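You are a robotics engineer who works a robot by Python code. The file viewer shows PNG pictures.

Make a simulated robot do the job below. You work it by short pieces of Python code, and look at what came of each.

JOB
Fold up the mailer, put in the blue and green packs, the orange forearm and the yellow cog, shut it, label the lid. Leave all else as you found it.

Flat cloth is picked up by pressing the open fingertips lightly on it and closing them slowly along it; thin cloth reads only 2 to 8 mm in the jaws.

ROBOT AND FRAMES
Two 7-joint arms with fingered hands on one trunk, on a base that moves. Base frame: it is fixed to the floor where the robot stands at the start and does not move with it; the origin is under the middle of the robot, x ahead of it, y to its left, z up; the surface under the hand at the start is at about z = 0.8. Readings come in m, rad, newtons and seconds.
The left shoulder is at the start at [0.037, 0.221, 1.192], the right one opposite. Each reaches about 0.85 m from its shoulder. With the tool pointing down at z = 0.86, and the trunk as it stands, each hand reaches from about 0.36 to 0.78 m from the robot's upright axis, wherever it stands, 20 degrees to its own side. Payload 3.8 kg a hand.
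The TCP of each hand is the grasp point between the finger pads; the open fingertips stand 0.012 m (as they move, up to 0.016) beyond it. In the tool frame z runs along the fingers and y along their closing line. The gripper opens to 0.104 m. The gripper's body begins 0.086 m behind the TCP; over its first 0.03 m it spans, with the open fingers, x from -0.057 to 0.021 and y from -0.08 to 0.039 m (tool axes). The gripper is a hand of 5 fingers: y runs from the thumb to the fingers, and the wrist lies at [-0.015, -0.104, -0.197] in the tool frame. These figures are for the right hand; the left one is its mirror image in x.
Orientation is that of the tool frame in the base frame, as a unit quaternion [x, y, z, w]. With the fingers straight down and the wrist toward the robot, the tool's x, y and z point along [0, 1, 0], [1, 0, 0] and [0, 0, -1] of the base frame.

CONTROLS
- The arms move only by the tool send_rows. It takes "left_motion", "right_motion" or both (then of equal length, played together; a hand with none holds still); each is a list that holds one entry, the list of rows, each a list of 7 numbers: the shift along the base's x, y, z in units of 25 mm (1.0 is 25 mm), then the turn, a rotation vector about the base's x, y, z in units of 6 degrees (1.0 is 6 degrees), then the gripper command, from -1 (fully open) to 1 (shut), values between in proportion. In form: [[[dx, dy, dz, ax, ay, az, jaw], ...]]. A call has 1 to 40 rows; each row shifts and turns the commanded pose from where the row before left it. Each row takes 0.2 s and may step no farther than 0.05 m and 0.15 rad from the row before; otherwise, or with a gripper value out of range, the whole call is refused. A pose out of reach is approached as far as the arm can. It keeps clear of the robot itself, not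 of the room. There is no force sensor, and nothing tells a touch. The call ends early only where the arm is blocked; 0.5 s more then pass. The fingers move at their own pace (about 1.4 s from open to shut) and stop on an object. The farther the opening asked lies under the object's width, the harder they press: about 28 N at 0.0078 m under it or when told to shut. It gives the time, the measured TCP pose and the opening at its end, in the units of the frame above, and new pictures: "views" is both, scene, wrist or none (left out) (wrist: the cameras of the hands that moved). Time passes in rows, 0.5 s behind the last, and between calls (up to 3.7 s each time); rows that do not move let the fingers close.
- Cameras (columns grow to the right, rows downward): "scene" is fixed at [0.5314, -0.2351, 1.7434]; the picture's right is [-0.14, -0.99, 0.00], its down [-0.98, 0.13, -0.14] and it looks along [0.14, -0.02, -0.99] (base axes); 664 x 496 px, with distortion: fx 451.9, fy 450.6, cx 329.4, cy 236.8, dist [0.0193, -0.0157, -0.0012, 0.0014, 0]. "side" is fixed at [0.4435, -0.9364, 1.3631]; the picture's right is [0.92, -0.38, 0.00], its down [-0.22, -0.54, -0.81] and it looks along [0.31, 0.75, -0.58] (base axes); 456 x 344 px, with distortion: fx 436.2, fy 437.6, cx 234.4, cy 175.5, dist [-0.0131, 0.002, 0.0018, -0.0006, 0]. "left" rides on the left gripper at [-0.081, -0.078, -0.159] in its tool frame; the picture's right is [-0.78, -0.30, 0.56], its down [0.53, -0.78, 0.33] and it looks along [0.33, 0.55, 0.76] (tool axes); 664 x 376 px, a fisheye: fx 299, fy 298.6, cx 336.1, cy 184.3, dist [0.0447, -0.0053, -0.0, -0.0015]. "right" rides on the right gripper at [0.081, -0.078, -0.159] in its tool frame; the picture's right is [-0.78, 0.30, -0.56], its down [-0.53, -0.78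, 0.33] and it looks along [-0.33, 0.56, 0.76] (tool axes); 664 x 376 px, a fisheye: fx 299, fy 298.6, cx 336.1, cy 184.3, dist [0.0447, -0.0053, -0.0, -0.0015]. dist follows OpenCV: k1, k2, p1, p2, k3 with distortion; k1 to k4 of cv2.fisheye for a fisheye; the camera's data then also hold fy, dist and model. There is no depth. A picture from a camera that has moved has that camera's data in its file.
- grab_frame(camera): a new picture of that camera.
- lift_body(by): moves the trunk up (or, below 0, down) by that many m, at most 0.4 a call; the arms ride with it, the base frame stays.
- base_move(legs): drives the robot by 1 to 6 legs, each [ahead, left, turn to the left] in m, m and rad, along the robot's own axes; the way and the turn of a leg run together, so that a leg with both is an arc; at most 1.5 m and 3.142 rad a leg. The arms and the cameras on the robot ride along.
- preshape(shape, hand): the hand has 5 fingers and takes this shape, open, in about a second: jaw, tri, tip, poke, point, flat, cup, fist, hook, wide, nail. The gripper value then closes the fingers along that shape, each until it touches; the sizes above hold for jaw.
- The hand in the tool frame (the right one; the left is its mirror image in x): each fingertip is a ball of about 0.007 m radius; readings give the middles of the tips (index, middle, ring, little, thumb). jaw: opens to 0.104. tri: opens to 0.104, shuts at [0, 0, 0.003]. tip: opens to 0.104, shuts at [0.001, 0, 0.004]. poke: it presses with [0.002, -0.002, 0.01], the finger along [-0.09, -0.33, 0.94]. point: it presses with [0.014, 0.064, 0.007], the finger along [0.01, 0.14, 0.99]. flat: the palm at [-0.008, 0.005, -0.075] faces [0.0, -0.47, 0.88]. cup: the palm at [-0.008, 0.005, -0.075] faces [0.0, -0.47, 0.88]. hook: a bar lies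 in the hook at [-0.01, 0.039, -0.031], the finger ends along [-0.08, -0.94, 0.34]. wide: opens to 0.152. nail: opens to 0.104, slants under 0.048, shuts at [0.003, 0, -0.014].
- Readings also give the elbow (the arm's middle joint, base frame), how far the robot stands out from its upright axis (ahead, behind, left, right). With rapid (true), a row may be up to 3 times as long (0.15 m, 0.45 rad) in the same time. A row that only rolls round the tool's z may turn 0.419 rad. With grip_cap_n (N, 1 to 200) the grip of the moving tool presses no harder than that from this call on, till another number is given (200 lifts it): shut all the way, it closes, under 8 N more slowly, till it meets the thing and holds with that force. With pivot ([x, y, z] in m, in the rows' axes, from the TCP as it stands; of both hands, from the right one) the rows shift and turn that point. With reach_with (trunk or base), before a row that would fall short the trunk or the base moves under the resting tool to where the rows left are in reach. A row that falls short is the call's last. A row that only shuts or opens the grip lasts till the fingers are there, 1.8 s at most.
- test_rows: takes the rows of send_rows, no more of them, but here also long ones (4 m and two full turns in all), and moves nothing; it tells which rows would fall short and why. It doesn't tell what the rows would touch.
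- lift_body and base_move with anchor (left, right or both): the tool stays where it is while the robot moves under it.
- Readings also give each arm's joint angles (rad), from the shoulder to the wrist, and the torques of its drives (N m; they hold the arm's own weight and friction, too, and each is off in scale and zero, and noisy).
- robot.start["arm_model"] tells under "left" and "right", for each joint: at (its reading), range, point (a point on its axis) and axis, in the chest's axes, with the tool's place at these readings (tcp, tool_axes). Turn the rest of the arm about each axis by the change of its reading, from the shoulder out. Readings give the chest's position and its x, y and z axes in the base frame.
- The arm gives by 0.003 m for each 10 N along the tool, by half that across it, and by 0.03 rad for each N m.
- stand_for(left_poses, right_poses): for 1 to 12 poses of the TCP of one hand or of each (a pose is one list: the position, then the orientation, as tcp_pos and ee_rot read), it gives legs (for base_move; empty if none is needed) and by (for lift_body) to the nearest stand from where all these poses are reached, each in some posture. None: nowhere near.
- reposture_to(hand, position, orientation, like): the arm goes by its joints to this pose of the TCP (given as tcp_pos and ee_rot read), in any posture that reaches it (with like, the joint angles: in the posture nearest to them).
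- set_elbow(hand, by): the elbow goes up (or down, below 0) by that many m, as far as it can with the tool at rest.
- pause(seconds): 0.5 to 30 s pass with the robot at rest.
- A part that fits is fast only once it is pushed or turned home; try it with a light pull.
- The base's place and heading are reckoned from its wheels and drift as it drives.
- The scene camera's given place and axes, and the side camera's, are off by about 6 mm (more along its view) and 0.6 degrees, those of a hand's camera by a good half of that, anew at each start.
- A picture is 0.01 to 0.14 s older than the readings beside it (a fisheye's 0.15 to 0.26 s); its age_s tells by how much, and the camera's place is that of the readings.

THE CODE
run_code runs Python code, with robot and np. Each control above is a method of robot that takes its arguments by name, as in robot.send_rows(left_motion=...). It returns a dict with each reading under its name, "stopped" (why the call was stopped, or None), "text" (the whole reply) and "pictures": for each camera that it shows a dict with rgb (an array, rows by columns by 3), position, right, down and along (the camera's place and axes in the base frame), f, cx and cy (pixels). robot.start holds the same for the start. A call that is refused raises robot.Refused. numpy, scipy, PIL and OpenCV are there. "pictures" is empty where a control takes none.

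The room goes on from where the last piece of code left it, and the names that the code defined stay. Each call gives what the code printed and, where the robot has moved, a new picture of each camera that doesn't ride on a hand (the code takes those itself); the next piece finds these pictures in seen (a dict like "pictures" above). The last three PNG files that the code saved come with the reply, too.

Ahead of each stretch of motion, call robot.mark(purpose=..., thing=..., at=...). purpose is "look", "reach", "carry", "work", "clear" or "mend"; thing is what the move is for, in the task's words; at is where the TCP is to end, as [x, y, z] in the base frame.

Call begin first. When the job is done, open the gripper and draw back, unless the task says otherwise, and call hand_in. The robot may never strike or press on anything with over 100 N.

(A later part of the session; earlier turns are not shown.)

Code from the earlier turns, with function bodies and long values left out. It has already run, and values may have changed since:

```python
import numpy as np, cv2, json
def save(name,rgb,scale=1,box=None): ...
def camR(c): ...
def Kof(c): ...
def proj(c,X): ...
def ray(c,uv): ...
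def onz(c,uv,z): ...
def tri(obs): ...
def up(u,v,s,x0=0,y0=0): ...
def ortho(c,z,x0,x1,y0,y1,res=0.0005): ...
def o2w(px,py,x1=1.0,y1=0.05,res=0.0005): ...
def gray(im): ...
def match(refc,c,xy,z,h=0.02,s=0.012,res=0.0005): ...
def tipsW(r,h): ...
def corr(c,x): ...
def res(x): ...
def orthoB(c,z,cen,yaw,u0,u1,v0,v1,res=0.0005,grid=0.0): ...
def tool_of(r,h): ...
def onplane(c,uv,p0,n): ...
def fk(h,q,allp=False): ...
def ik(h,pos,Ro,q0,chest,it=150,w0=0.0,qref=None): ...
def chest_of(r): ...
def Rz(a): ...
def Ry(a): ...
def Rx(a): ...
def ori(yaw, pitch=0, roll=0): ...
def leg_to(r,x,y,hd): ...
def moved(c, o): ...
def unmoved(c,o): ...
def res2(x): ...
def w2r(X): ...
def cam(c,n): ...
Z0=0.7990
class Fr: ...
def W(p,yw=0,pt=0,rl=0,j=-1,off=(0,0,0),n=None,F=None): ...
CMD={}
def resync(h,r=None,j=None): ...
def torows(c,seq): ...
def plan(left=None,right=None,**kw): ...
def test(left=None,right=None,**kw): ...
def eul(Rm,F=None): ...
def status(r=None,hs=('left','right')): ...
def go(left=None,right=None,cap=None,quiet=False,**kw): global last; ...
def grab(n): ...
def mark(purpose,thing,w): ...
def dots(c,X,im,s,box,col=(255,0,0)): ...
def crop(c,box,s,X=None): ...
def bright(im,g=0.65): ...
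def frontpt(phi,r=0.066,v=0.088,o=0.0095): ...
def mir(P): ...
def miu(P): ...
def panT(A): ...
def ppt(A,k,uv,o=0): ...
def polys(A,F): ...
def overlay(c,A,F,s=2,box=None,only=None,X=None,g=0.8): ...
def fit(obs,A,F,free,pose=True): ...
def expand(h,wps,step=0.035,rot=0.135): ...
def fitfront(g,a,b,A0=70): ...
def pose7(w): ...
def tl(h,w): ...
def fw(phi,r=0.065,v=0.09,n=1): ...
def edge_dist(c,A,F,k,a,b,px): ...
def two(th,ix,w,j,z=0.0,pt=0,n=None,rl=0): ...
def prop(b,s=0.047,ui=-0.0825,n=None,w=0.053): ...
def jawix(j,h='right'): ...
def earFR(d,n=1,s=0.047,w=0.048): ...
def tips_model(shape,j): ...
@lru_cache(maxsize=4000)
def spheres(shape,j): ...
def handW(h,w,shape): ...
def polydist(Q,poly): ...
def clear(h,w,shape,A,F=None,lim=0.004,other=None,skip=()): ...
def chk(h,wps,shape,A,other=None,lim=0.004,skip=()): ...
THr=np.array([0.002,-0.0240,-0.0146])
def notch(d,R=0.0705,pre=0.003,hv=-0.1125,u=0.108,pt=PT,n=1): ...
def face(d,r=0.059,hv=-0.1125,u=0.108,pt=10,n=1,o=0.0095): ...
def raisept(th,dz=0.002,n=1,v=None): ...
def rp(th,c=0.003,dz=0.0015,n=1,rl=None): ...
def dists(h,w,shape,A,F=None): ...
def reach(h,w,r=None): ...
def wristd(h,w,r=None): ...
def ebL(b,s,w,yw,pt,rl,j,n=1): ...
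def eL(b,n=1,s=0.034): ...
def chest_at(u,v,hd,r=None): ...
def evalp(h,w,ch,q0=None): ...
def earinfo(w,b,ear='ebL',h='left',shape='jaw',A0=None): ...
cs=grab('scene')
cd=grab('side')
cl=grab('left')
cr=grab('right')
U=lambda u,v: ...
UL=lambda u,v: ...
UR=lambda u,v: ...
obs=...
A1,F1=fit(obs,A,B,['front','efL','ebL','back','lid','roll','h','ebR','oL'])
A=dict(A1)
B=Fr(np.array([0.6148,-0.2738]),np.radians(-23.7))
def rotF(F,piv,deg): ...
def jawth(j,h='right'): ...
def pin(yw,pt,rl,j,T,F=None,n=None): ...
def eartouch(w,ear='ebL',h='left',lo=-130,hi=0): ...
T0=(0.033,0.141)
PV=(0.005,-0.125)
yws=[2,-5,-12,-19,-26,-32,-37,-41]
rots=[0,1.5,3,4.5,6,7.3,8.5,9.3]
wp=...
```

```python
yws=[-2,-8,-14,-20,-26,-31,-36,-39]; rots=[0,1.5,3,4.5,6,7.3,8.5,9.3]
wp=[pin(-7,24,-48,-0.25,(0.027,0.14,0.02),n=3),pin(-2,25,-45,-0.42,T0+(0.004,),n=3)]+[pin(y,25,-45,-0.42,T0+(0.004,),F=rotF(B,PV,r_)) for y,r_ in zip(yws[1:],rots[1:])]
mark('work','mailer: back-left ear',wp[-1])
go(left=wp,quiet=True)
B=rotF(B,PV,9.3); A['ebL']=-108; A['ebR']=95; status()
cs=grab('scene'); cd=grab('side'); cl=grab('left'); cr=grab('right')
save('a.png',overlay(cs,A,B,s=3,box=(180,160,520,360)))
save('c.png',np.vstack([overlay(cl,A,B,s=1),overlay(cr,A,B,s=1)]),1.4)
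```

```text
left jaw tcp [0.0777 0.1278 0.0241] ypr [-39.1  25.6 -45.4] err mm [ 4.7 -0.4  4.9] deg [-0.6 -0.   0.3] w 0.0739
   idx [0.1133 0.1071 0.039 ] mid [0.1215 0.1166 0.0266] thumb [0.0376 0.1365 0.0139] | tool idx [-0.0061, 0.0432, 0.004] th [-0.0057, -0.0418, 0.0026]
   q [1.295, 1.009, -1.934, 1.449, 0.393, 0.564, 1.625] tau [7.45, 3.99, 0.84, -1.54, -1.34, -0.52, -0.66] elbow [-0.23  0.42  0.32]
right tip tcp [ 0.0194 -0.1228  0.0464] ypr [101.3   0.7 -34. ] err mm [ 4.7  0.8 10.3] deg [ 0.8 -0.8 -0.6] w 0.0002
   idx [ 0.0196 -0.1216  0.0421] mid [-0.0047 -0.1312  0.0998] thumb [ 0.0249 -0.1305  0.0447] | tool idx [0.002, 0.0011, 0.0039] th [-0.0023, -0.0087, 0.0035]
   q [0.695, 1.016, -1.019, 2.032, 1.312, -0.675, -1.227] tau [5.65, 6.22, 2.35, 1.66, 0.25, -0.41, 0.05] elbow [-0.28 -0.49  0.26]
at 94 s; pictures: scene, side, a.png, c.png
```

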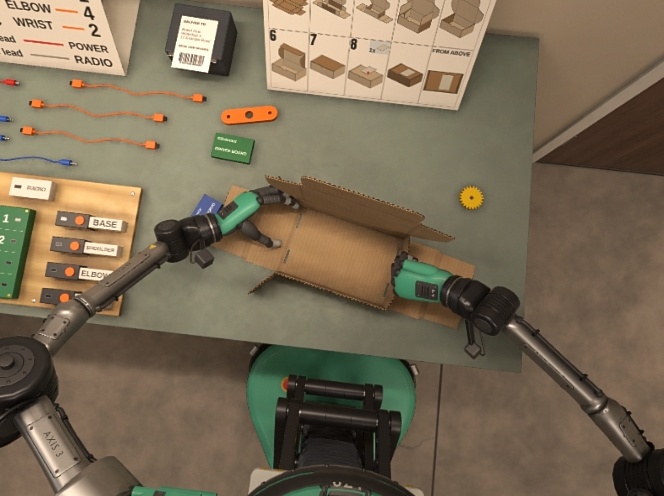

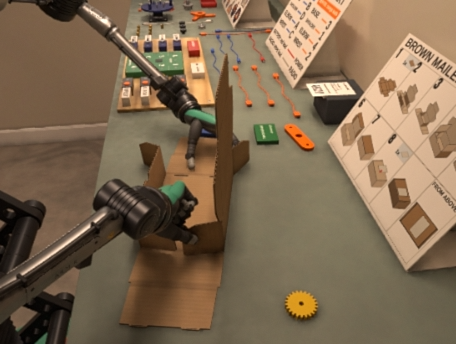

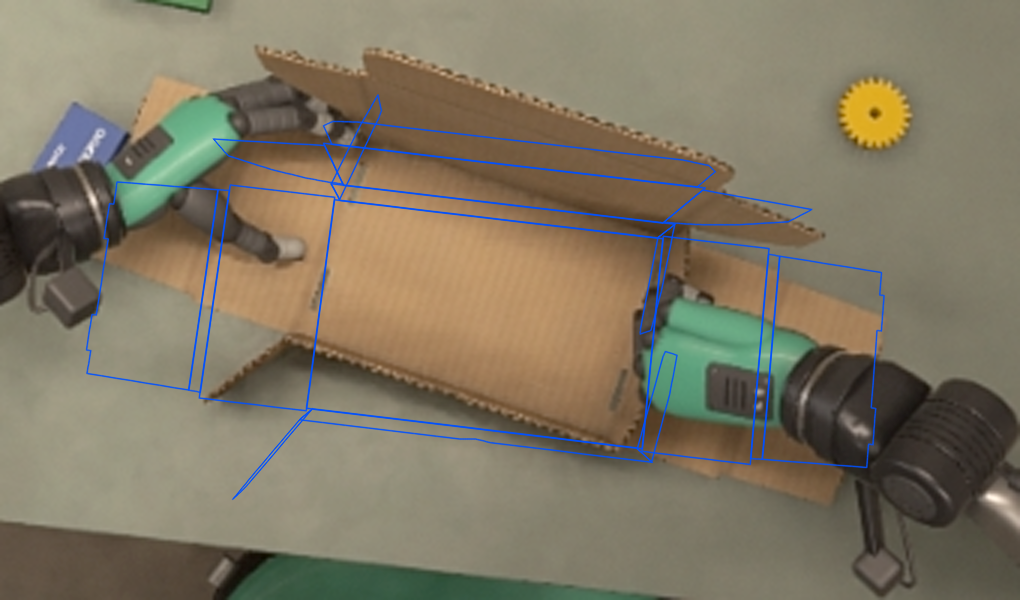

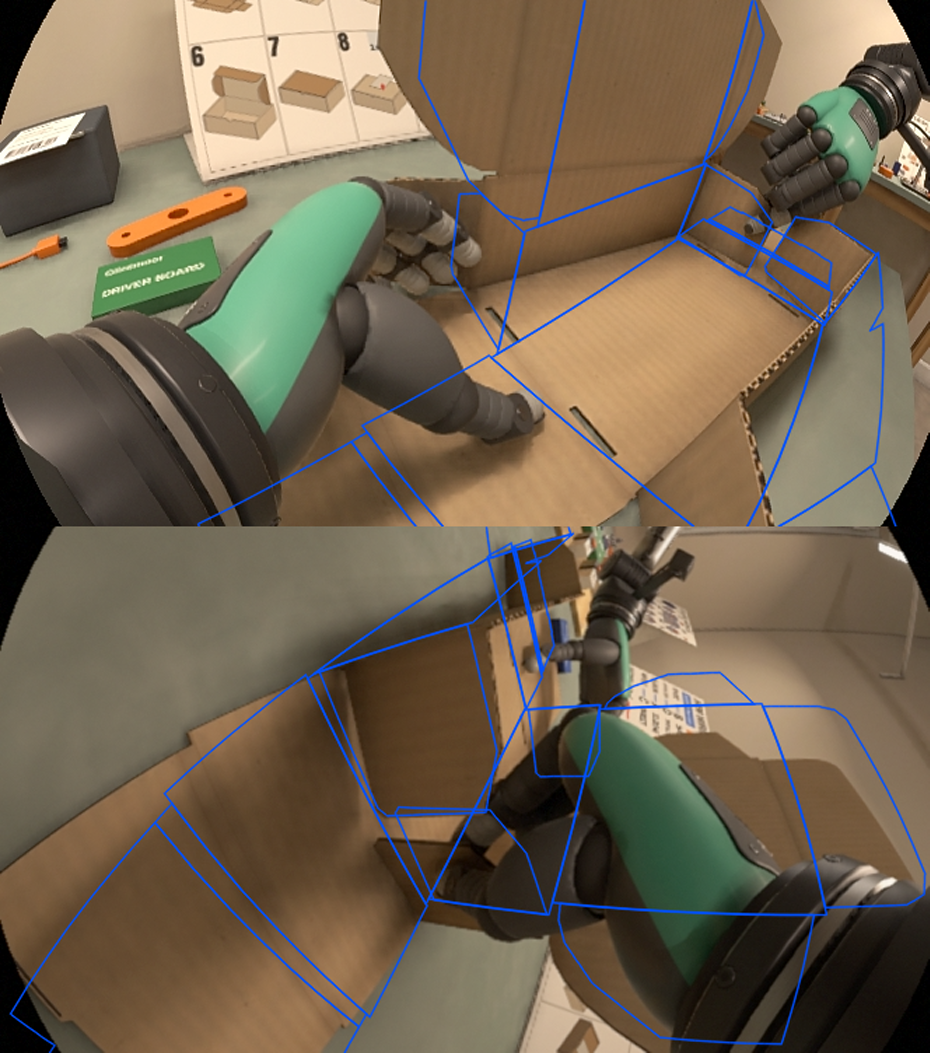

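```python
U=lambda u,v:up(u,v,3,180,160)
obs=[(cs,'base',(-0.039,0.109),U(320,290)),(cs,'base',(-0.039,-0.109),U(619,390)),
(cs,'iL',(0.068,0.2705),U(157,77)),(cs,'iR',(-0.068,-0.2705),U(833,503)),(cs,'iR',(0.068,-0.2705),U(884,318)),
(cs,'efL',(-0.131,0.182),U(204,401)),(cs,'front',(-0.149,0.1125),U(290,341)),(cs,'front',(-0.149,-0.1125),U(621,448)),(cs,'tuck',(0.357,0.094),U(367,50)),
(cl,'base',(0.039,0.109),UL(502,325)),(cl,'base',(-0.039,0.109),UL(593,431)),(cl,'base',(-0.039,-0.109),UL(783,304)),(cl,'back',(0.148,0.1045),UL(495,173)),(cl,'front',(-0.149,0.1125),UL(742,399)),
(cr,'ebR',(0.0775,-0.182),UR(376,840)),(cr,'oR',(-0.0755,-0.191),UR(188,728))]
A.update(ebR=75,ebL=-28)
A1,F1=fit(obs,A,Fr(B.cen,np.radians(-26)),['front','efL','back','lid','ebR'])
save('a.png',overlay(cs,A1,F1,s=3,box=(180,160,520,360)))
save('c.png',np.vstack([overlay(cl,A1,F1,s=1),overlay(cr,A1,F1,s=1)]),1.4)
B=F1;A=A1; status()
```

```text
cen [ 0.6205 -0.2759] yaw -26.26 {'front': np.float64(84.0), 'efL': np.float64(-54.5), 'back': np.float64(89.2), 'lid': np.float64(4.3), 'ebR': np.float64(76.8)} res [ 2.3 -0.6  1.6 -0.6  2.1 -0.6  1.2  0.6  2.5 -0.3  1.2 -0.9 -0.1 -1.3  1.2  1.   2.4  0.8 -1.3  2.1 -2.5  2.4 -2.2  2.1 -2.3  2.9  0.3  0.1 -0.1 -0.1 -2.
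  0. ]
left jaw tcp [0.0237 0.1371 0.0241] ypr [-27.2  25.6 -45.4] err mm [4.7 0.5 4.9] deg [-0.6 -0.2  0.3] w 0.0739
   idx [0.0628 0.1242 0.039 ] mid [0.0689 0.1352 0.0266] thumb [-0.0173  0.1373  0.0139] | tool idx [-0.0061, 0.0432, 0.004] th [-0.0057, -0.0418, 0.0026]
   q [1.295, 1.009, -1.934, 1.449, 0.393, 0.564, 1.625] tau [7.45, 3.99, 0.84, -1.54, -1.34, -0.52, -0.66] elbow [-0.33  0.36  0.32]
right tip tcp [ 0.0182 -0.1201  0.0464] ypr [113.2   0.7 -34. ] err mm [ 4.4  1.8 10.3] deg [ 0.9 -0.6 -0.6] w 0.0002
   idx [ 0.0182 -0.1189  0.0421] mid [-0.0036 -0.1333  0.0998] thumb [ 0.0252 -0.1266  0.0447] | tool idx [0.002, 0.0011, 0.0039] th [-0.0023, -0.0087, 0.0035]
   q [0.695, 1.016, -1.019, 2.032, 1.312, -0.675, -1.227] tau [5.65, 6.22, 2.35, 1.66, 0.25, -0.41, 0.05] elbow [-0.2  -0.54  0.26]
at 94 s; pictures: a.png, c.png
```

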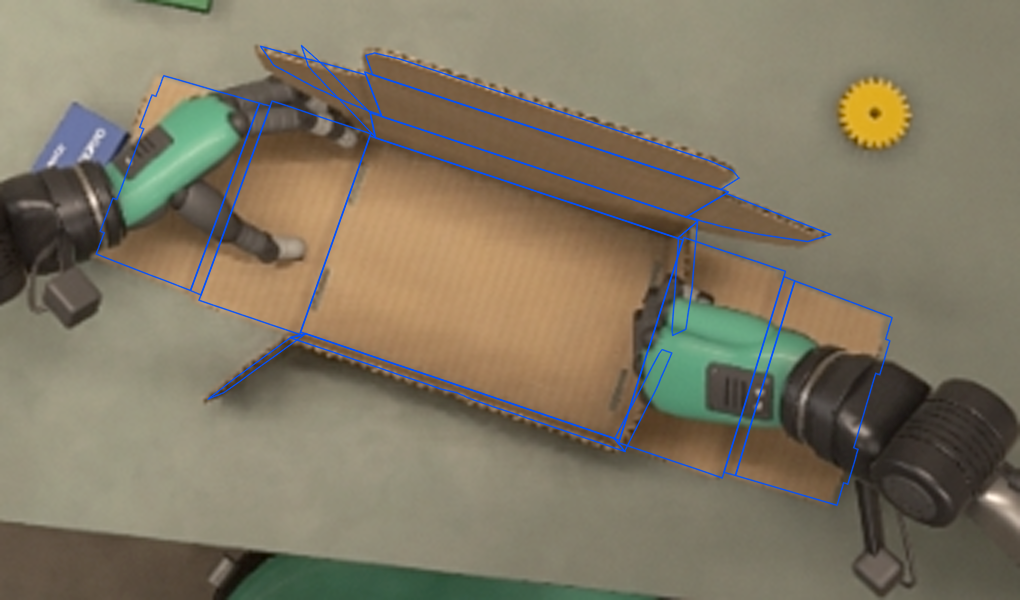

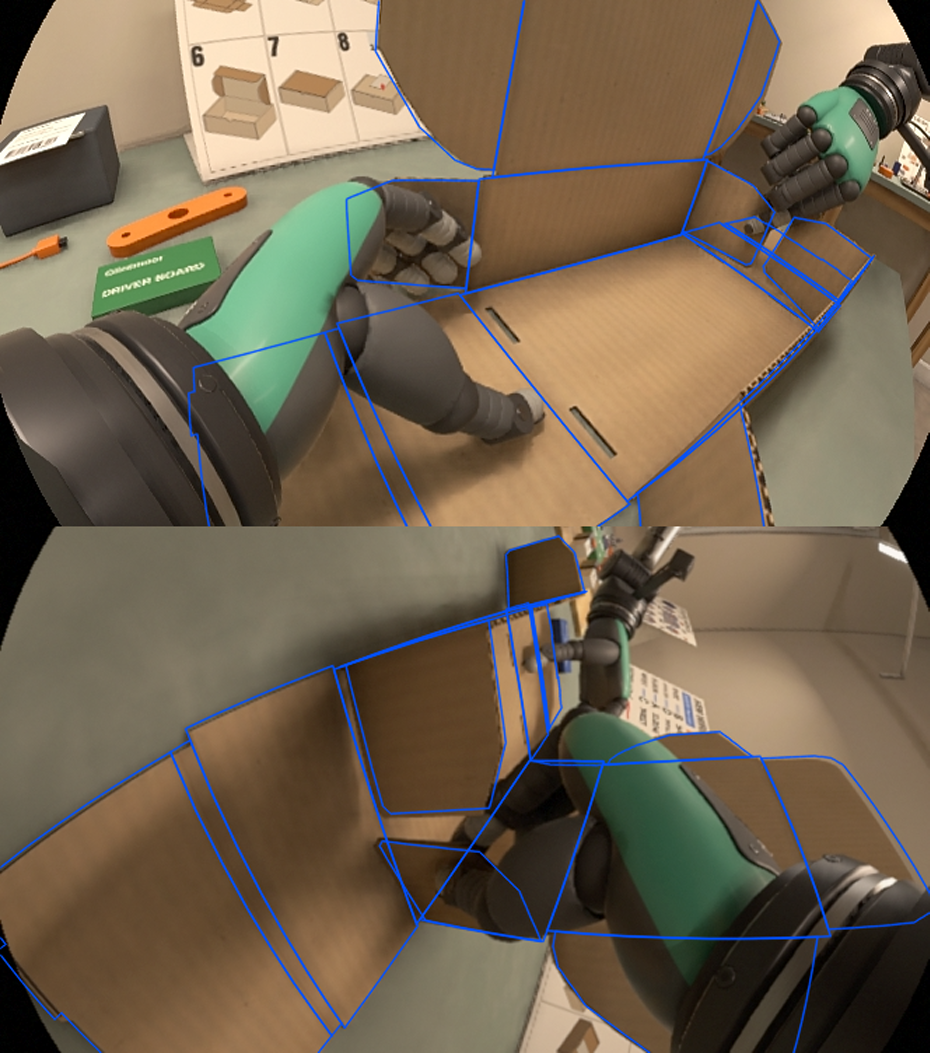

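```python
T0=(0.034,0.141)
for yw,j in [(10,0.05),(4,-0.1),(-2,-0.25),(-8,-0.38),(-14,-0.45),(-20,-0.45),(-26,-0.45),(-31,-0.45),(-36,-0.45),(-39,-0.45)]:
    w_=pin(yw,24,-45,j,T0+(0.010,)); b=eartouch(w_); print(yw,b,earinfo(w_,b if b else -20))
wp=[pin(-20,24,-45,-0.3,(-0.012,0.139,0.02),n=2),pin(10,24,-45,0.05,(0.030,0.141,0.019),n=4),pin(10,24,-45,0.05,T0+(0.003,),n=2)]
for s in expand('left',wp): print(eartouch(s),end=' ')
wp2=[pin(y,24,-45,j,T0+(0.003,)) for y,j in [(4,-0.1),(-2,-0.25),(-8,-0.38),(-14,-0.45),(-20,-0.45),(-26,-0.45),(-31,-0.45),(-36,-0.45),(-39,-0.45)]]
test(left=wp+wp2); None
```

```text
10 -24.0 idxT d=-1 s=0.054 w=0.031; idxT d=1 s=0.058 w=0.036; idxM d=2 s=0.061 w=0.041; {'oL': ('thT', 0), 'sL': ('litT', 6), 'iL': ('litT', 2), 'table': ('thT', 2)} wr=0.445
4 -34.0 idxT d=-1 s=0.054 w=0.034; idxT d=1 s=0.058 w=0.039; idxM d=3 s=0.061 w=0.044; {'oL': ('thT', 0), 'table': ('thT', 2)} wr=0.460
-2 -45.0 idxT d=-0 s=0.055 w=0.036; idxT d=2 s=0.058 w=0.041; idxM d=5 s=0.060 w=0.046; {'oL': ('thT', 0), 'table': ('thT', 2)} wr=0.476
-8 -55.0 idxT d=-1 s=0.055 w=0.038; idxT d=2 s=0.057 w=0.043; idxM d=5 s=0.059 w=0.048; {'oL': ('thT', 0), 'table': ('thT', 3)} wr=0.493
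-14 -65.0 idxT d=-0 s=0.053 w=0.039; idxT d=3 s=0.055 w=0.044; idxM d=6 s=0.056 w=0.049; {'oL': ('thT', 0), 'table': ('thT', 3)} wr=0.509
-20 -74.0 idxT d=-1 s=0.048 w=0.039; idxT d=3 s=0.050 w=0.044; idxM d=6 s=0.051 w=0.049; {'oL': ('thT', 0), 'table': ('thT', 3)} wr=0.525
-26 -85.0 idxT d=-0 s=0.044 w=0.039; idxT d=3 s=0.045 w=0.044; idxM d=7 s=0.046 w=0.049; {'oL': ('thT', 0), 'table': ('thT', 3)} wr=0.542
-31 -95.0 idxT d=-0 s=0.041 w=0.039; idxT d=4 s=0.041 w=0.044; idxM d=7 s=0.042 w=0.049; {'oL': ('thT', 0), 'table': ('thT', 3)} wr=0.555
-36 -105.0 idxT d=-1 s=0.038 w=0.039; idxT d=3 s=0.038 w=0.044; idxM d=7 s=0.039 w=0.049; {'oL': ('thT', 0), 'table': ('thT', 3)} wr=0.569
-39 -112.0 idxT d=-0 s=0.037 w=0.039; idxT d=3 s=0.037 w=0.044; idxM d=7 s=0.037 w=0.049; {'oL': ('thT', 0), 'table': ('thT', 3)} wr=0.577
-18.0 -19.0 -20.0 -20.0 -19.0 -20.0 -22.0 -24.0 17 rows: every row is in reach
left fingertips at the last pose, as now bent (base frame): [[0.768, -0.23, 0.832], [0.778, -0.225, 0.819], [0.791, -0.219, 0.811], [0.807, -0.206, 0.81], [0.711, -0.167, 0.806]]
at 94 s; pictures: scene, side
```

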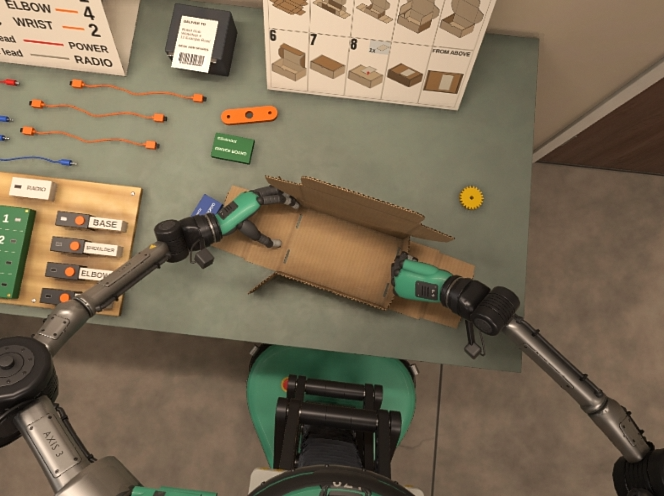

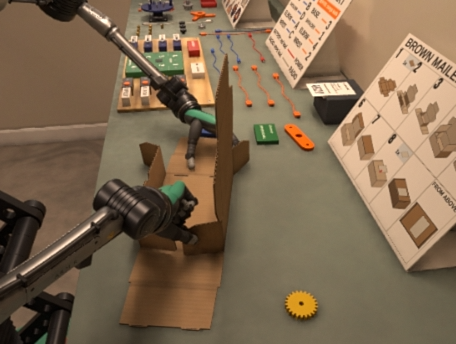

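```python
wp=[pin(-20,26,-44,-0.3,(-0.012,0.139,0.02),n=2),pin(9,30,-42,0.02,(0.030,0.141,0.019),n=4),pin(9,30,-42,0.02,T0+(0.003,),n=2),pin(9,30,-42,0.02,T0+(0.003,),n=1)]
wp2=[pin(y,p_,-43,j,T0+(0.003,)) for y,p_,j in [(3,29,-0.14),(-3,28,-0.28),(-9,27,-0.4),(-15,26,-0.46),(-21,25,-0.46),(-27,24,-0.46),(-32,24,-0.46),(-36,24,-0.46),(-39,24,-0.46)]]
for w_ in wp[2:3]+wp2[::2]:
    w2=dict(w_); w2['p']=w_['p']+[0,0,0.006]; b=eartouch(w2); print(b,earinfo(w2,b))
mark('work','mailer: back-left ear',wp2[-1])
go(left=wp+wp2)
A['ebL']=-108
cs=grab('scene'); cd=grab('side'); cl=grab('left'); cr=grab('right')
save('a.png',overlay(cs,A,B,s=3,box=(180,140,520,360)))
save('c.png',np.vstack([overlay(cl,A,B,s=1),overlay(cr,A,B,s=1)]),1.4)
```

```text
-22.0 idxT d=-0 s=0.055 w=0.036; idxT d=2 s=0.059 w=0.041; idxM d=3 s=0.062 w=0.046; {'oL': ('thT', -1), 'sL': ('ringT', 11), 'iL': ('litT', 8), 'table': ('thT', 1)} wr=0.438
-32.0 idxT d=-1 s=0.056 w=0.038; idxT d=2 s=0.059 w=0.043; idxM d=4 s=0.062 w=0.048; {'oL': ('thT', -1), 'table': ('thT', 1)} wr=0.454
-54.0 idxT d=-1 s=0.055 w=0.041; idxT d=2 s=0.057 w=0.046; idxM d=6 s=0.059 w=0.051; {'oL': ('thT', -1), 'table': ('thT', 2)} wr=0.487
-76.0 idxT d=-0 s=0.047 w=0.040; idxT d=3 s=0.048 w=0.045; idxM d=7 s=0.050 w=0.050; {'oL': ('thT', -1), 'table': ('thT', 2)} wr=0.523
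-98.0 idxT d=-0 s=0.040 w=0.039; idxT d=3 s=0.040 w=0.044; idxM d=7 s=0.041 w=0.049; {'oL': ('thT', -1), 'table': ('thT', 2)} wr=0.554
-114.0 idxT d=-0 s=0.037 w=0.039; idxT d=3 s=0.037 w=0.044; idxM d=7 s=0.037 w=0.049; {'oL': ('thT', -1), 'table': ('thT', 2)} wr=0.572
t 99.4 18 rows
left jaw tcp [0.0788 0.1271 0.0221] ypr [-39.3  24.6 -43.3] err mm [4.2 0.3 3.5] deg [-0.5 -0.2  0.1] w 0.0636
   idx [0.1126 0.1041 0.0357] mid [0.1223 0.1146 0.0256] thumb [0.0484 0.1326 0.0138] | tool idx [-0.0067, 0.0422, 0.0057] th [-0.0053, -0.0313, 0.0036]
   q [1.435, 0.644, -2.19, 0.962, 0.421, 0.909, 1.74] tau [10.99, 2.28, 1.57, -1.67, -1.03, -0.01, -0.33] elbow [-0.24  0.3   0.32]
at 99 s; pictures: scene, side, a.png, c.png
```

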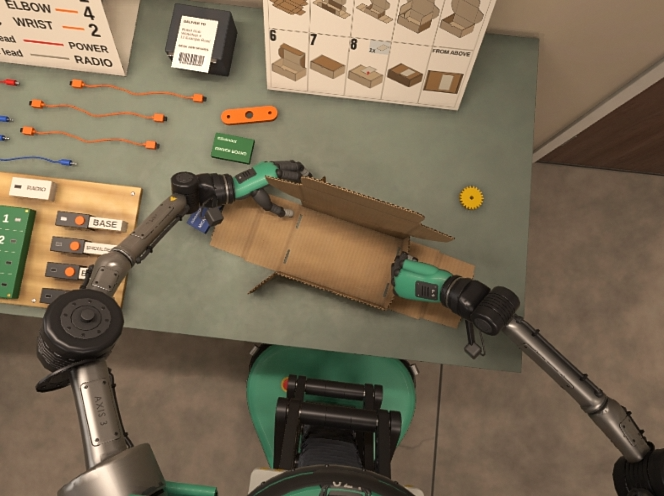

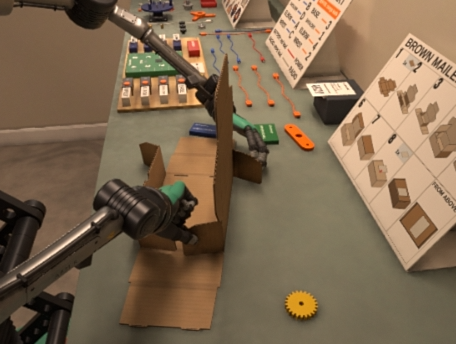

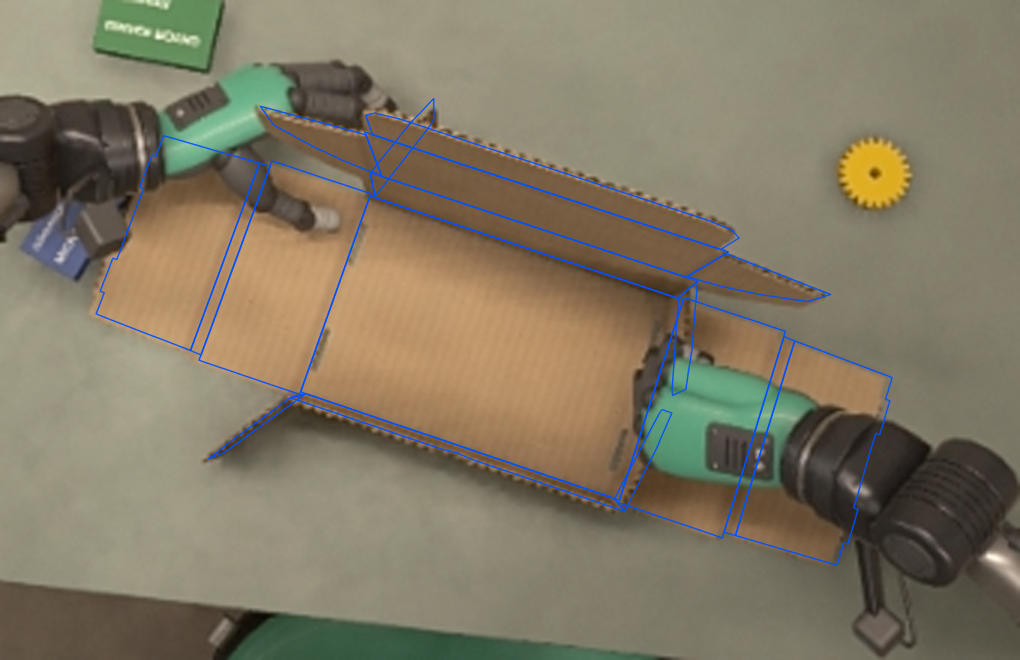

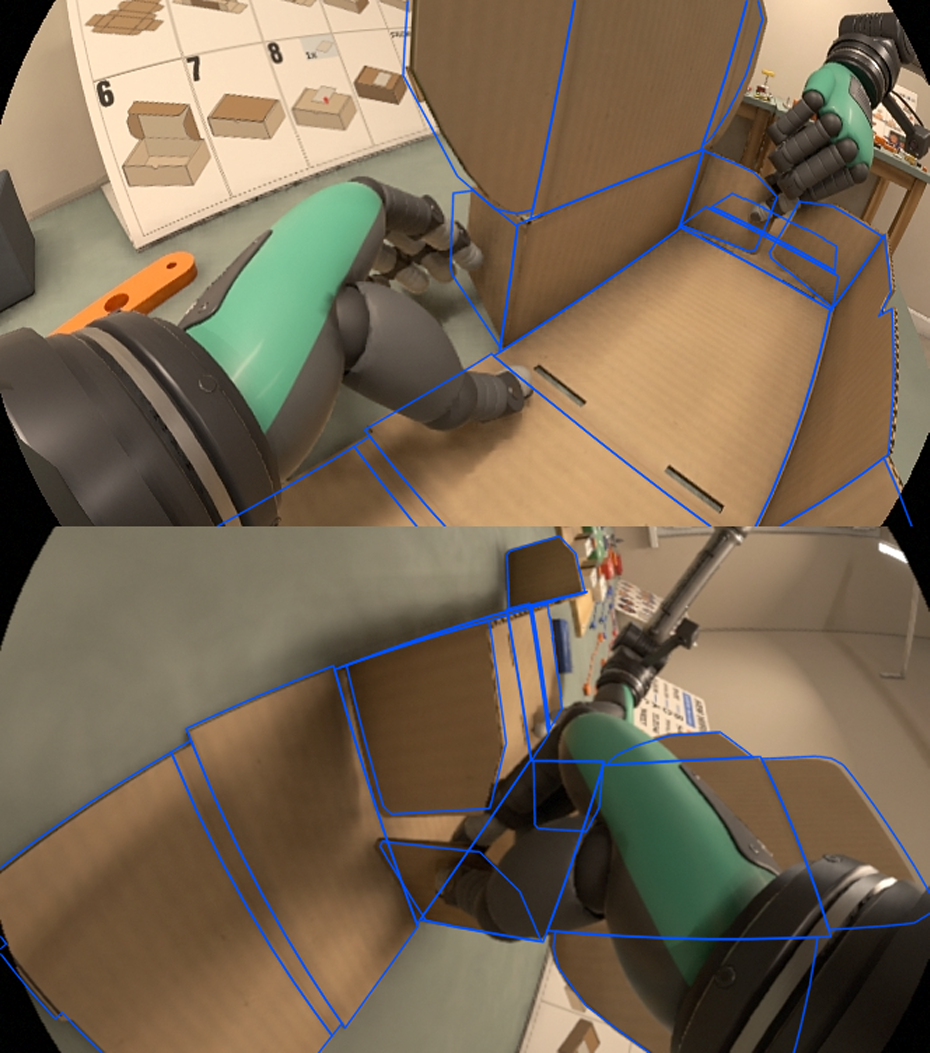

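```python
A['ebL']=-58
lh=W((-0.022,0.095,0.005),-78,-0.3,0,j=-1,n=2); lh_up=W((-0.022,0.095,0.03),-78,-0.3,0,j=-1)
wp=[pin(-28,25,-43,-0.46,(0.03,0.155,0.014),n=2),pin(-20,25,-42,-0.5,(0.0,0.175,0.02),n=2),W((-0.005,0.16,0.045),-35,18,-32,j=-0.7),W((-0.022,0.115,0.04),-62,6,-12,j=-1),lh_up,lh]
chk('left',wp,'jaw',A,other=(CMD['right'],'tip'),lim=0.006)
test(left=wp); None
```

```text
0 ['ebL:ringM -9', 'oL:thT -1', 'table:thT 1']
1 ['ebL:idxT -8', 'oL:thT 4']
16 ['base:midT 4', 'oL:thT 5']
17 ['base:idxT -8', 'oL:thT -7', 'table:midT -6']
18 rows: every row is in reach
left fingertips at the last pose, as now bent (base frame): [[0.627, -0.221, 0.8], [0.643, -0.226, 0.801], [0.658, -0.231, 0.805], [0.674, -0.236, 0.818], [0.646, -0.15, 0.802]]
at 99 s; pictures: scene, side
```

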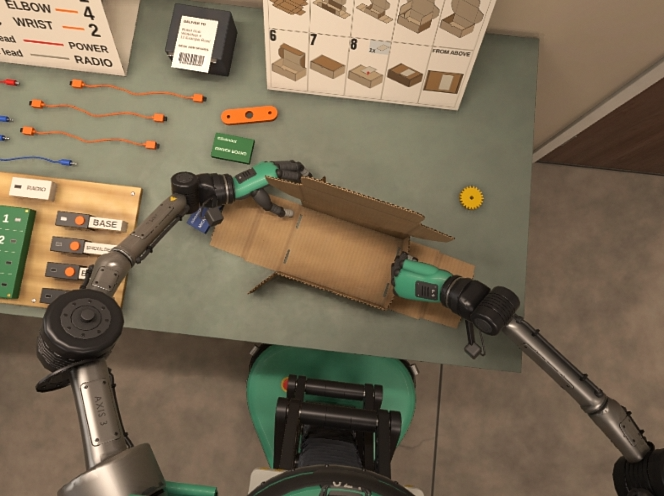

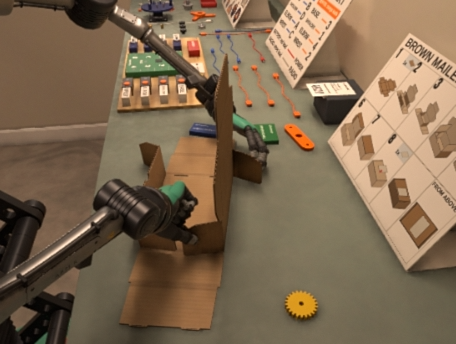

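```python
wp=[pin(-16,25,-43,-0.46,T0+(0.005,),n=3),pin(-20,24,-40,-0.55,(0.0,0.165,0.022),n=2),W((-0.005,0.15,0.045),-35,18,-32,j=-0.7),W((-0.022,0.115,0.04),-62,6,-12,j=-1),lh_up,lh]
chk('left',wp,'jaw',A,other=(CMD['right'],'tip'),lim=0.006)
mark('reach','mailer: floor',lh)
go(left=wp); status(hs=['right'])
cs=grab('scene'); cd=grab('side'); cl=grab('left'); cr=grab('right')
save('a.png',overlay(cs,A,B,s=3,box=(180,140,520,360)))
save('c.png',np.vstack([overlay(cl,A,B,s=1),overlay(cr,A,B,s=1)]),1.4)
save('b.png',overlay(cd,A,B,s=4,box=(100,50,290,340)))
```

```text
0 ['ebL:idxM -8', 'oL:thT -6', 'table:thT -4']
1 ['ebL:idxM -7', 'oL:thT -5', 'table:thT -3']
2 ['ebL:idxT -7', 'oL:thT -5', 'table:thT -2']
3 ['ebL:idxT 5', 'oL:thT 4']
17 ['base:midT 4', 'oL:thT 5']
18 ['base:idxT -8', 'oL:thT -7', 'table:midT -6']
t 103.7 19 rows
left jaw tcp [-0.0189  0.094   0.0132] ypr [-78.3   1.1   0.1] err mm [ 3.1 -1.   8.2] deg [-1.4 -0.4 -0.3] w 0.102
   idx [-0.0124  0.0346  0.0117] mid [0.0029 0.0397 0.0113] thumb [-0.0316  0.1531  0.0101] | tool idx [-0.0056, 0.0594, 0.0027] th [-0.0005, -0.0605, 0.0019]
   q [1.756, 0.778, -2.241, 1.627, -0.702, 0.613, 1.768] tau [7.15, -0.01, 1.1, -1.87, -0.97, -0.57, -0.03] elbow [-0.27  0.34  0.39]
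right tip tcp [ 0.018  -0.1202  0.0462] ypr [113.2   0.6 -34.2] err mm [ 4.2  1.7 10.1] deg [ 0.9 -0.9 -0.7] w 0.0002
   idx [ 0.0182 -0.1176  0.0414] mid [-0.0041 -0.1334  0.0995] thumb [ 0.025  -0.1267  0.0445] | tool idx [0.0017, 0.0023, 0.0047] th [-0.0023, -0.0087, 0.0035]
   q [0.696, 1.018, -1.018, 2.033, 1.314, -0.677, -1.229] tau [5.68, 5.94, 2.34, 2.58, 0.64, -0.33, 0.14] elbow [-0.19 -0.53  0.25]
at 104 s; pictures: scene, side, a.png, c.png, b.png
```

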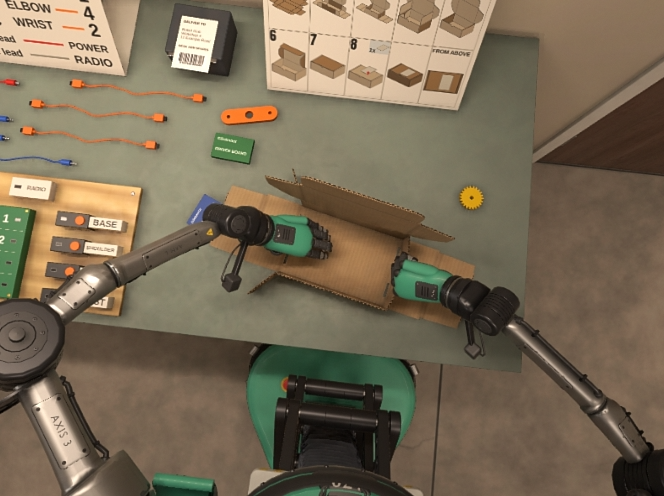

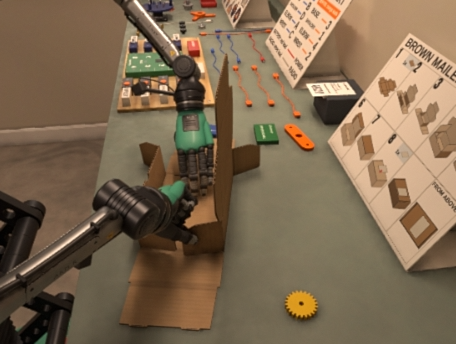

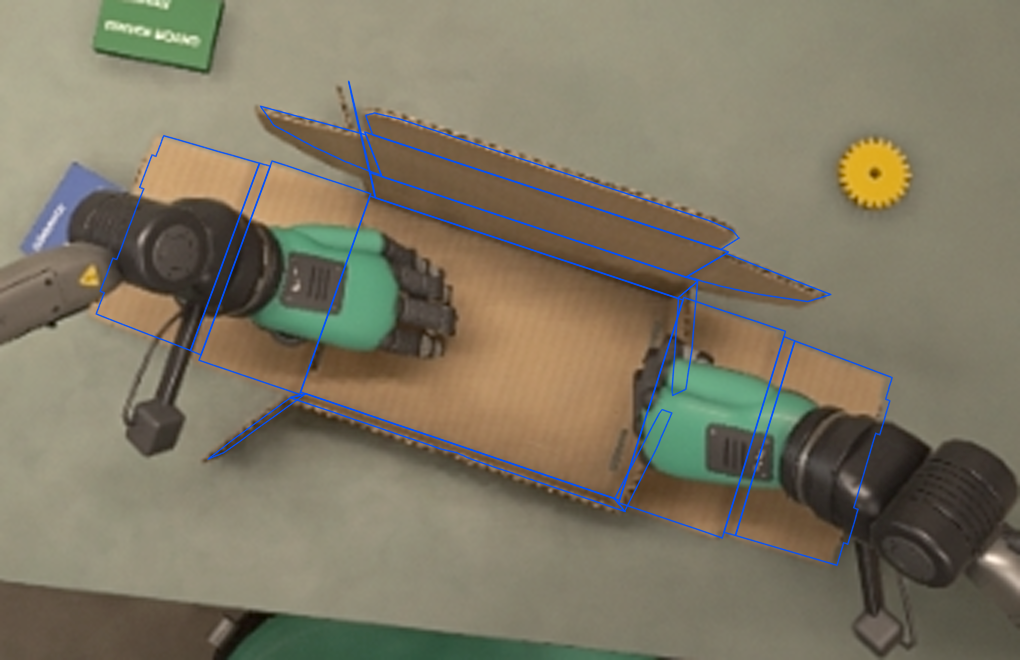

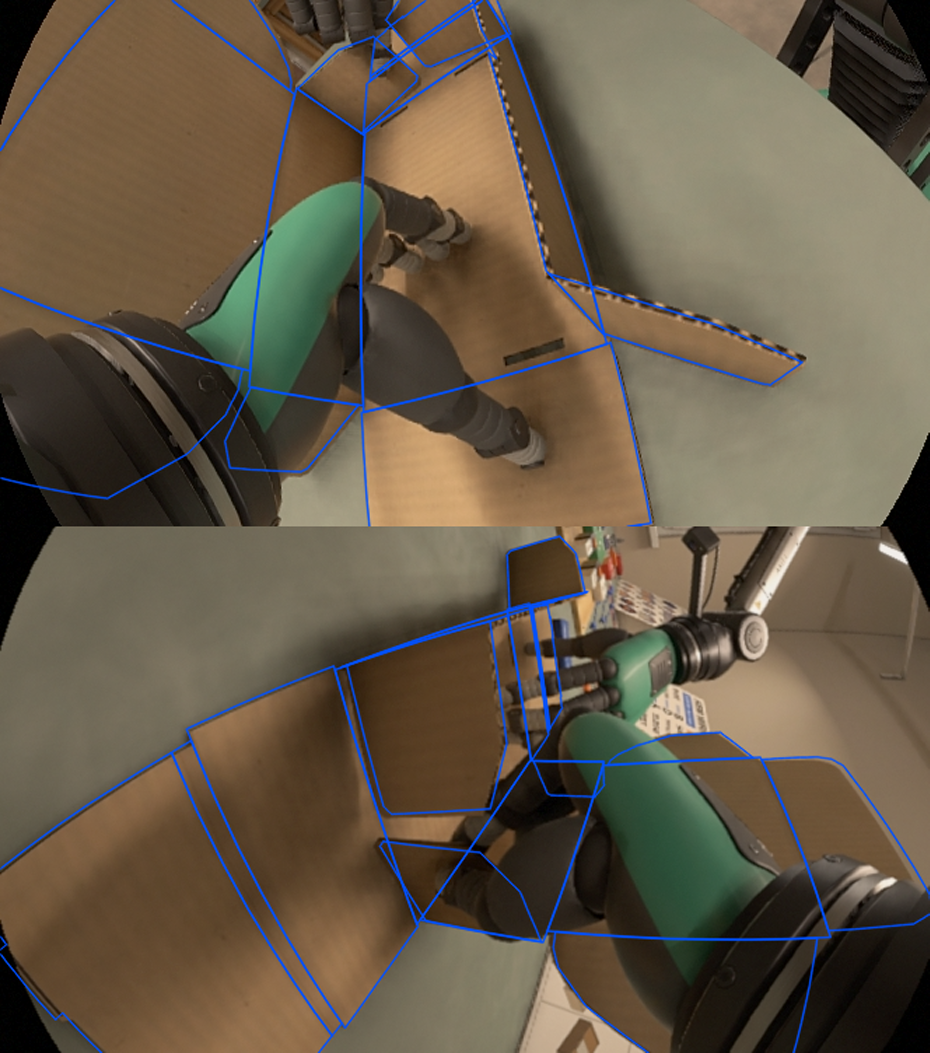

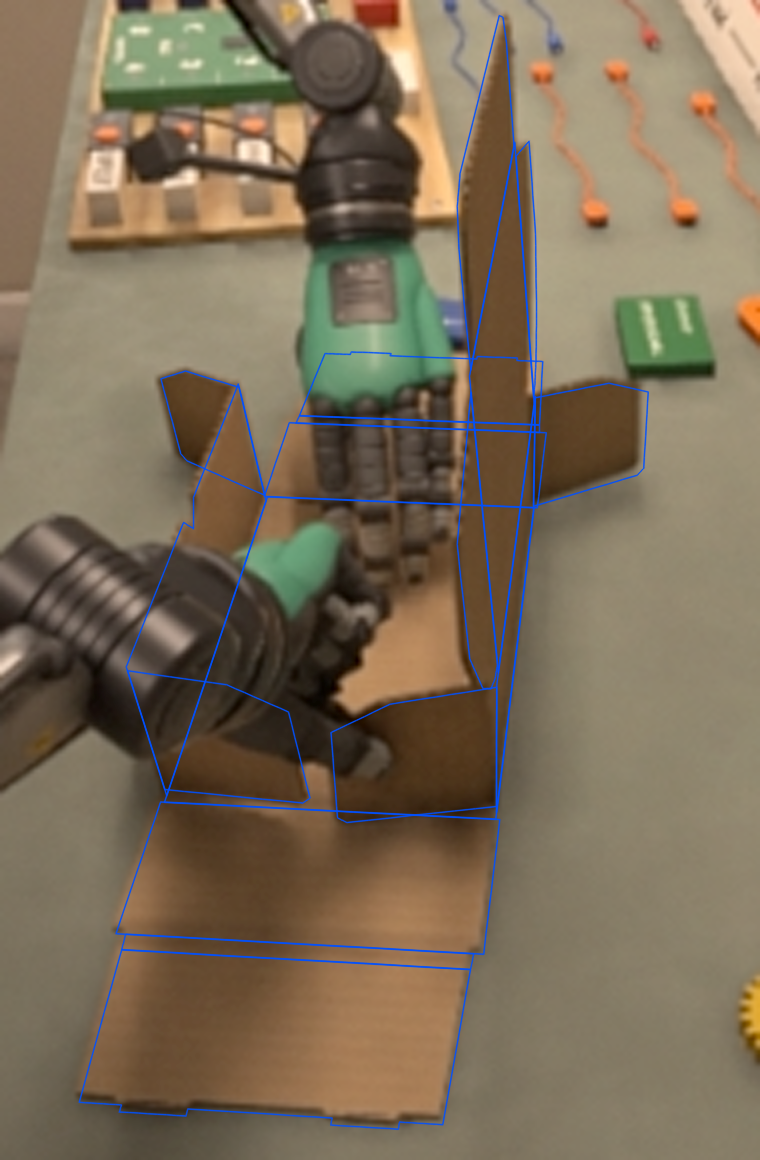

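```python
A['ebL']=-54
mark('clear','mailer: back-right ear',CMD['right'])
last=robot.preshape(shape='nail',hand='right'); CMD['right']['j']=-1
status(hs=['right'])
cr=grab('right'); cd=grab('side')
A.update(back=86,ebR=80,lid=0)
pre=W((0,-0.288,0.02),88,12,j=0.35,off=THr)
wp=[W((0.01,-0.135,0.10),105,3,-24,j=-0.6),W((0.0,-0.21,0.09),95,8,-10,j=0.0),pre]
chk('right',wp,'nail',A,other=(CMD['left'],'jaw'),lim=0.006)
test(right=wp)
save('c.png',overlay(cr,A,B,s=1.5)); save('b.png',overlay(cd,A,B,s=4,box=(100,50,290,340)))
```

```text
right nail tcp [ 0.017  -0.1206  0.0422] ypr [113.6   0.4 -33.6] err mm [3.3 1.3 6.1] deg [ 0.6 -0.4 -0.3] w 0.0954
   idx [-0.0036 -0.0703  0.0384] mid [ 0.0008 -0.1323  0.0885] thumb [ 0.0411 -0.1702  0.0399] | tool idx [0.0011, 0.0543, 0.0042] th [-0.0006, -0.0551, 0.0027]
   q [0.695, 1.014, -1.023, 2.028, 1.318, -0.681, -1.234] tau [9.65, 5.04, 6.07, 2.5, 0.31, 0.67, -0.04] elbow [-0.2  -0.53  0.26]
8 rows: every row is in reach
right fingertips at the last pose, as now bent (base frame): [[0.537, -0.463, 0.825], [0.511, -0.528, 0.862], [0.523, -0.54, 0.871], [0.531, -0.549, 0.877], [0.483, -0.562, 0.802]]
at 105 s; pictures: scene, side, c.png, b.png
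```

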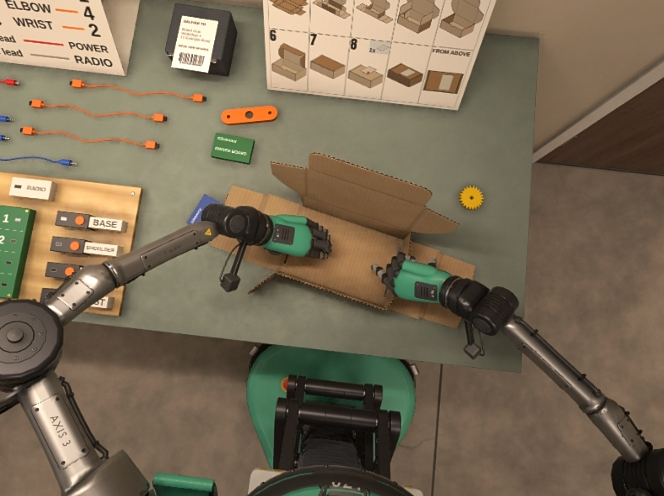

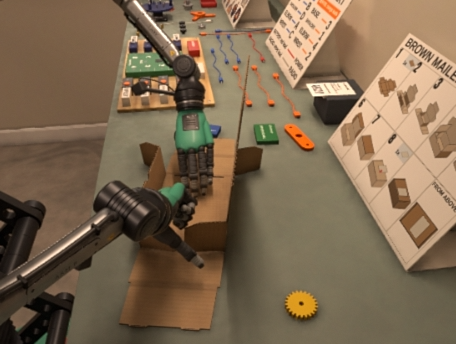

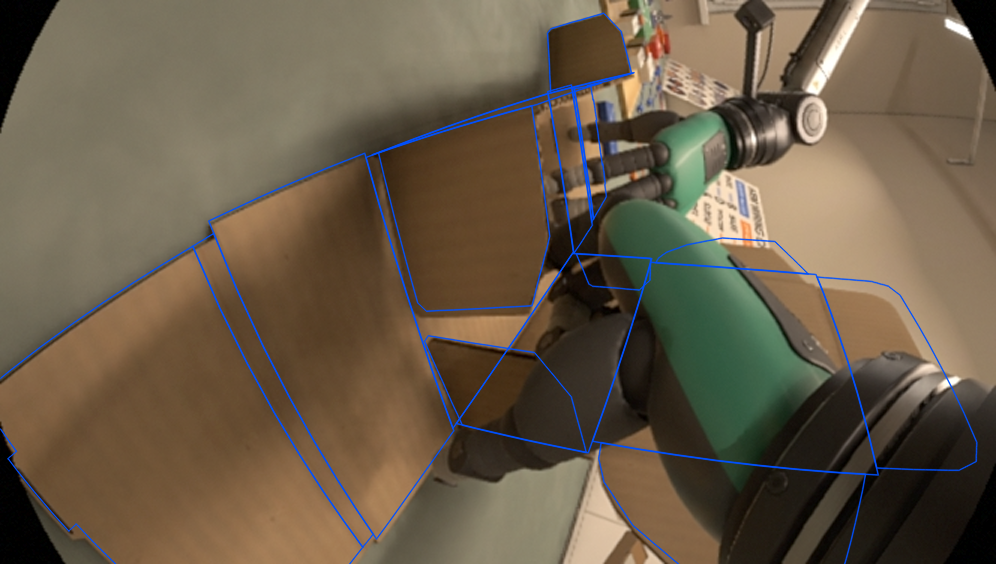

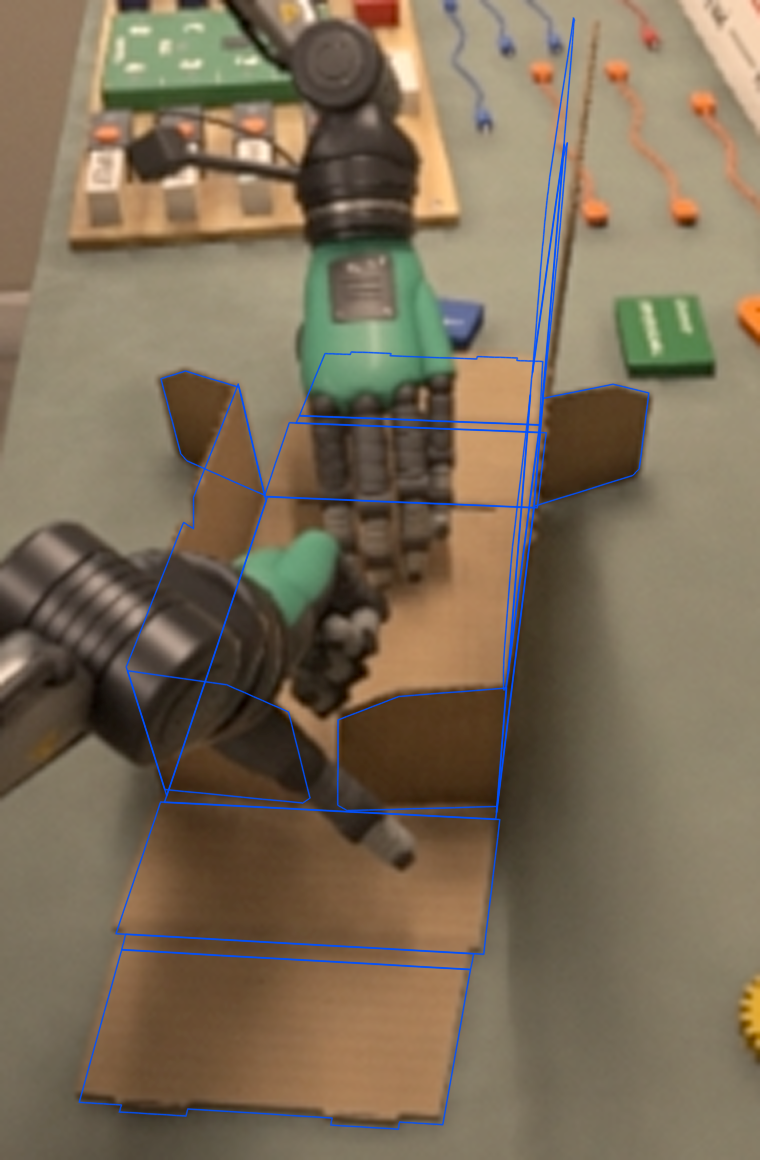

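```python
resync('right'); A.update(back=85,lid=-1)
mark('reach','mailer: right side wall',pre)
go(right=wp)
cr=grab('right'); cs=grab('scene')
save('c.png',overlay(cr,A,B,s=1.8,X=tipsW(last,'right')[[0,4]]))
save('a.png',overlay(cs,A,B,s=3,box=(180,140,520,360)))
im=orthoB(cr,Z0+0.0025,B.cen,B.yaw,-0.09,0.09,-0.31,-0.17,res=0.0002,grid=0.01); save('b.png',bright(im))
```

```text
t 107.6 8 rows
right nail tcp [ 0.0034 -0.262   0.0115] ypr [88.1 12.1  0.1] err mm [ 0.5 -0.4  0.8] deg [0.1 0.1 0.1] w 0.0343
   idx [ 0.0011 -0.2414  0.0307] mid [ 0.0119 -0.2763  0.0566] thumb [ 0.0013 -0.2897  0.0208] | tool idx [0.003, 0.0241, -0.0145] th [0.0012, -0.0252, -0.0149]
   q [0.492, 1.257, -0.84, 1.806, 2.056, -0.813, -1.326] tau [8.4, 12.05, 6.51, 1.52, 0.69, 0.2, -0.02] elbow [-0.24 -0.58  0.3 ]
at 108 s; pictures: scene, side, c.png, a.png, b.png
```

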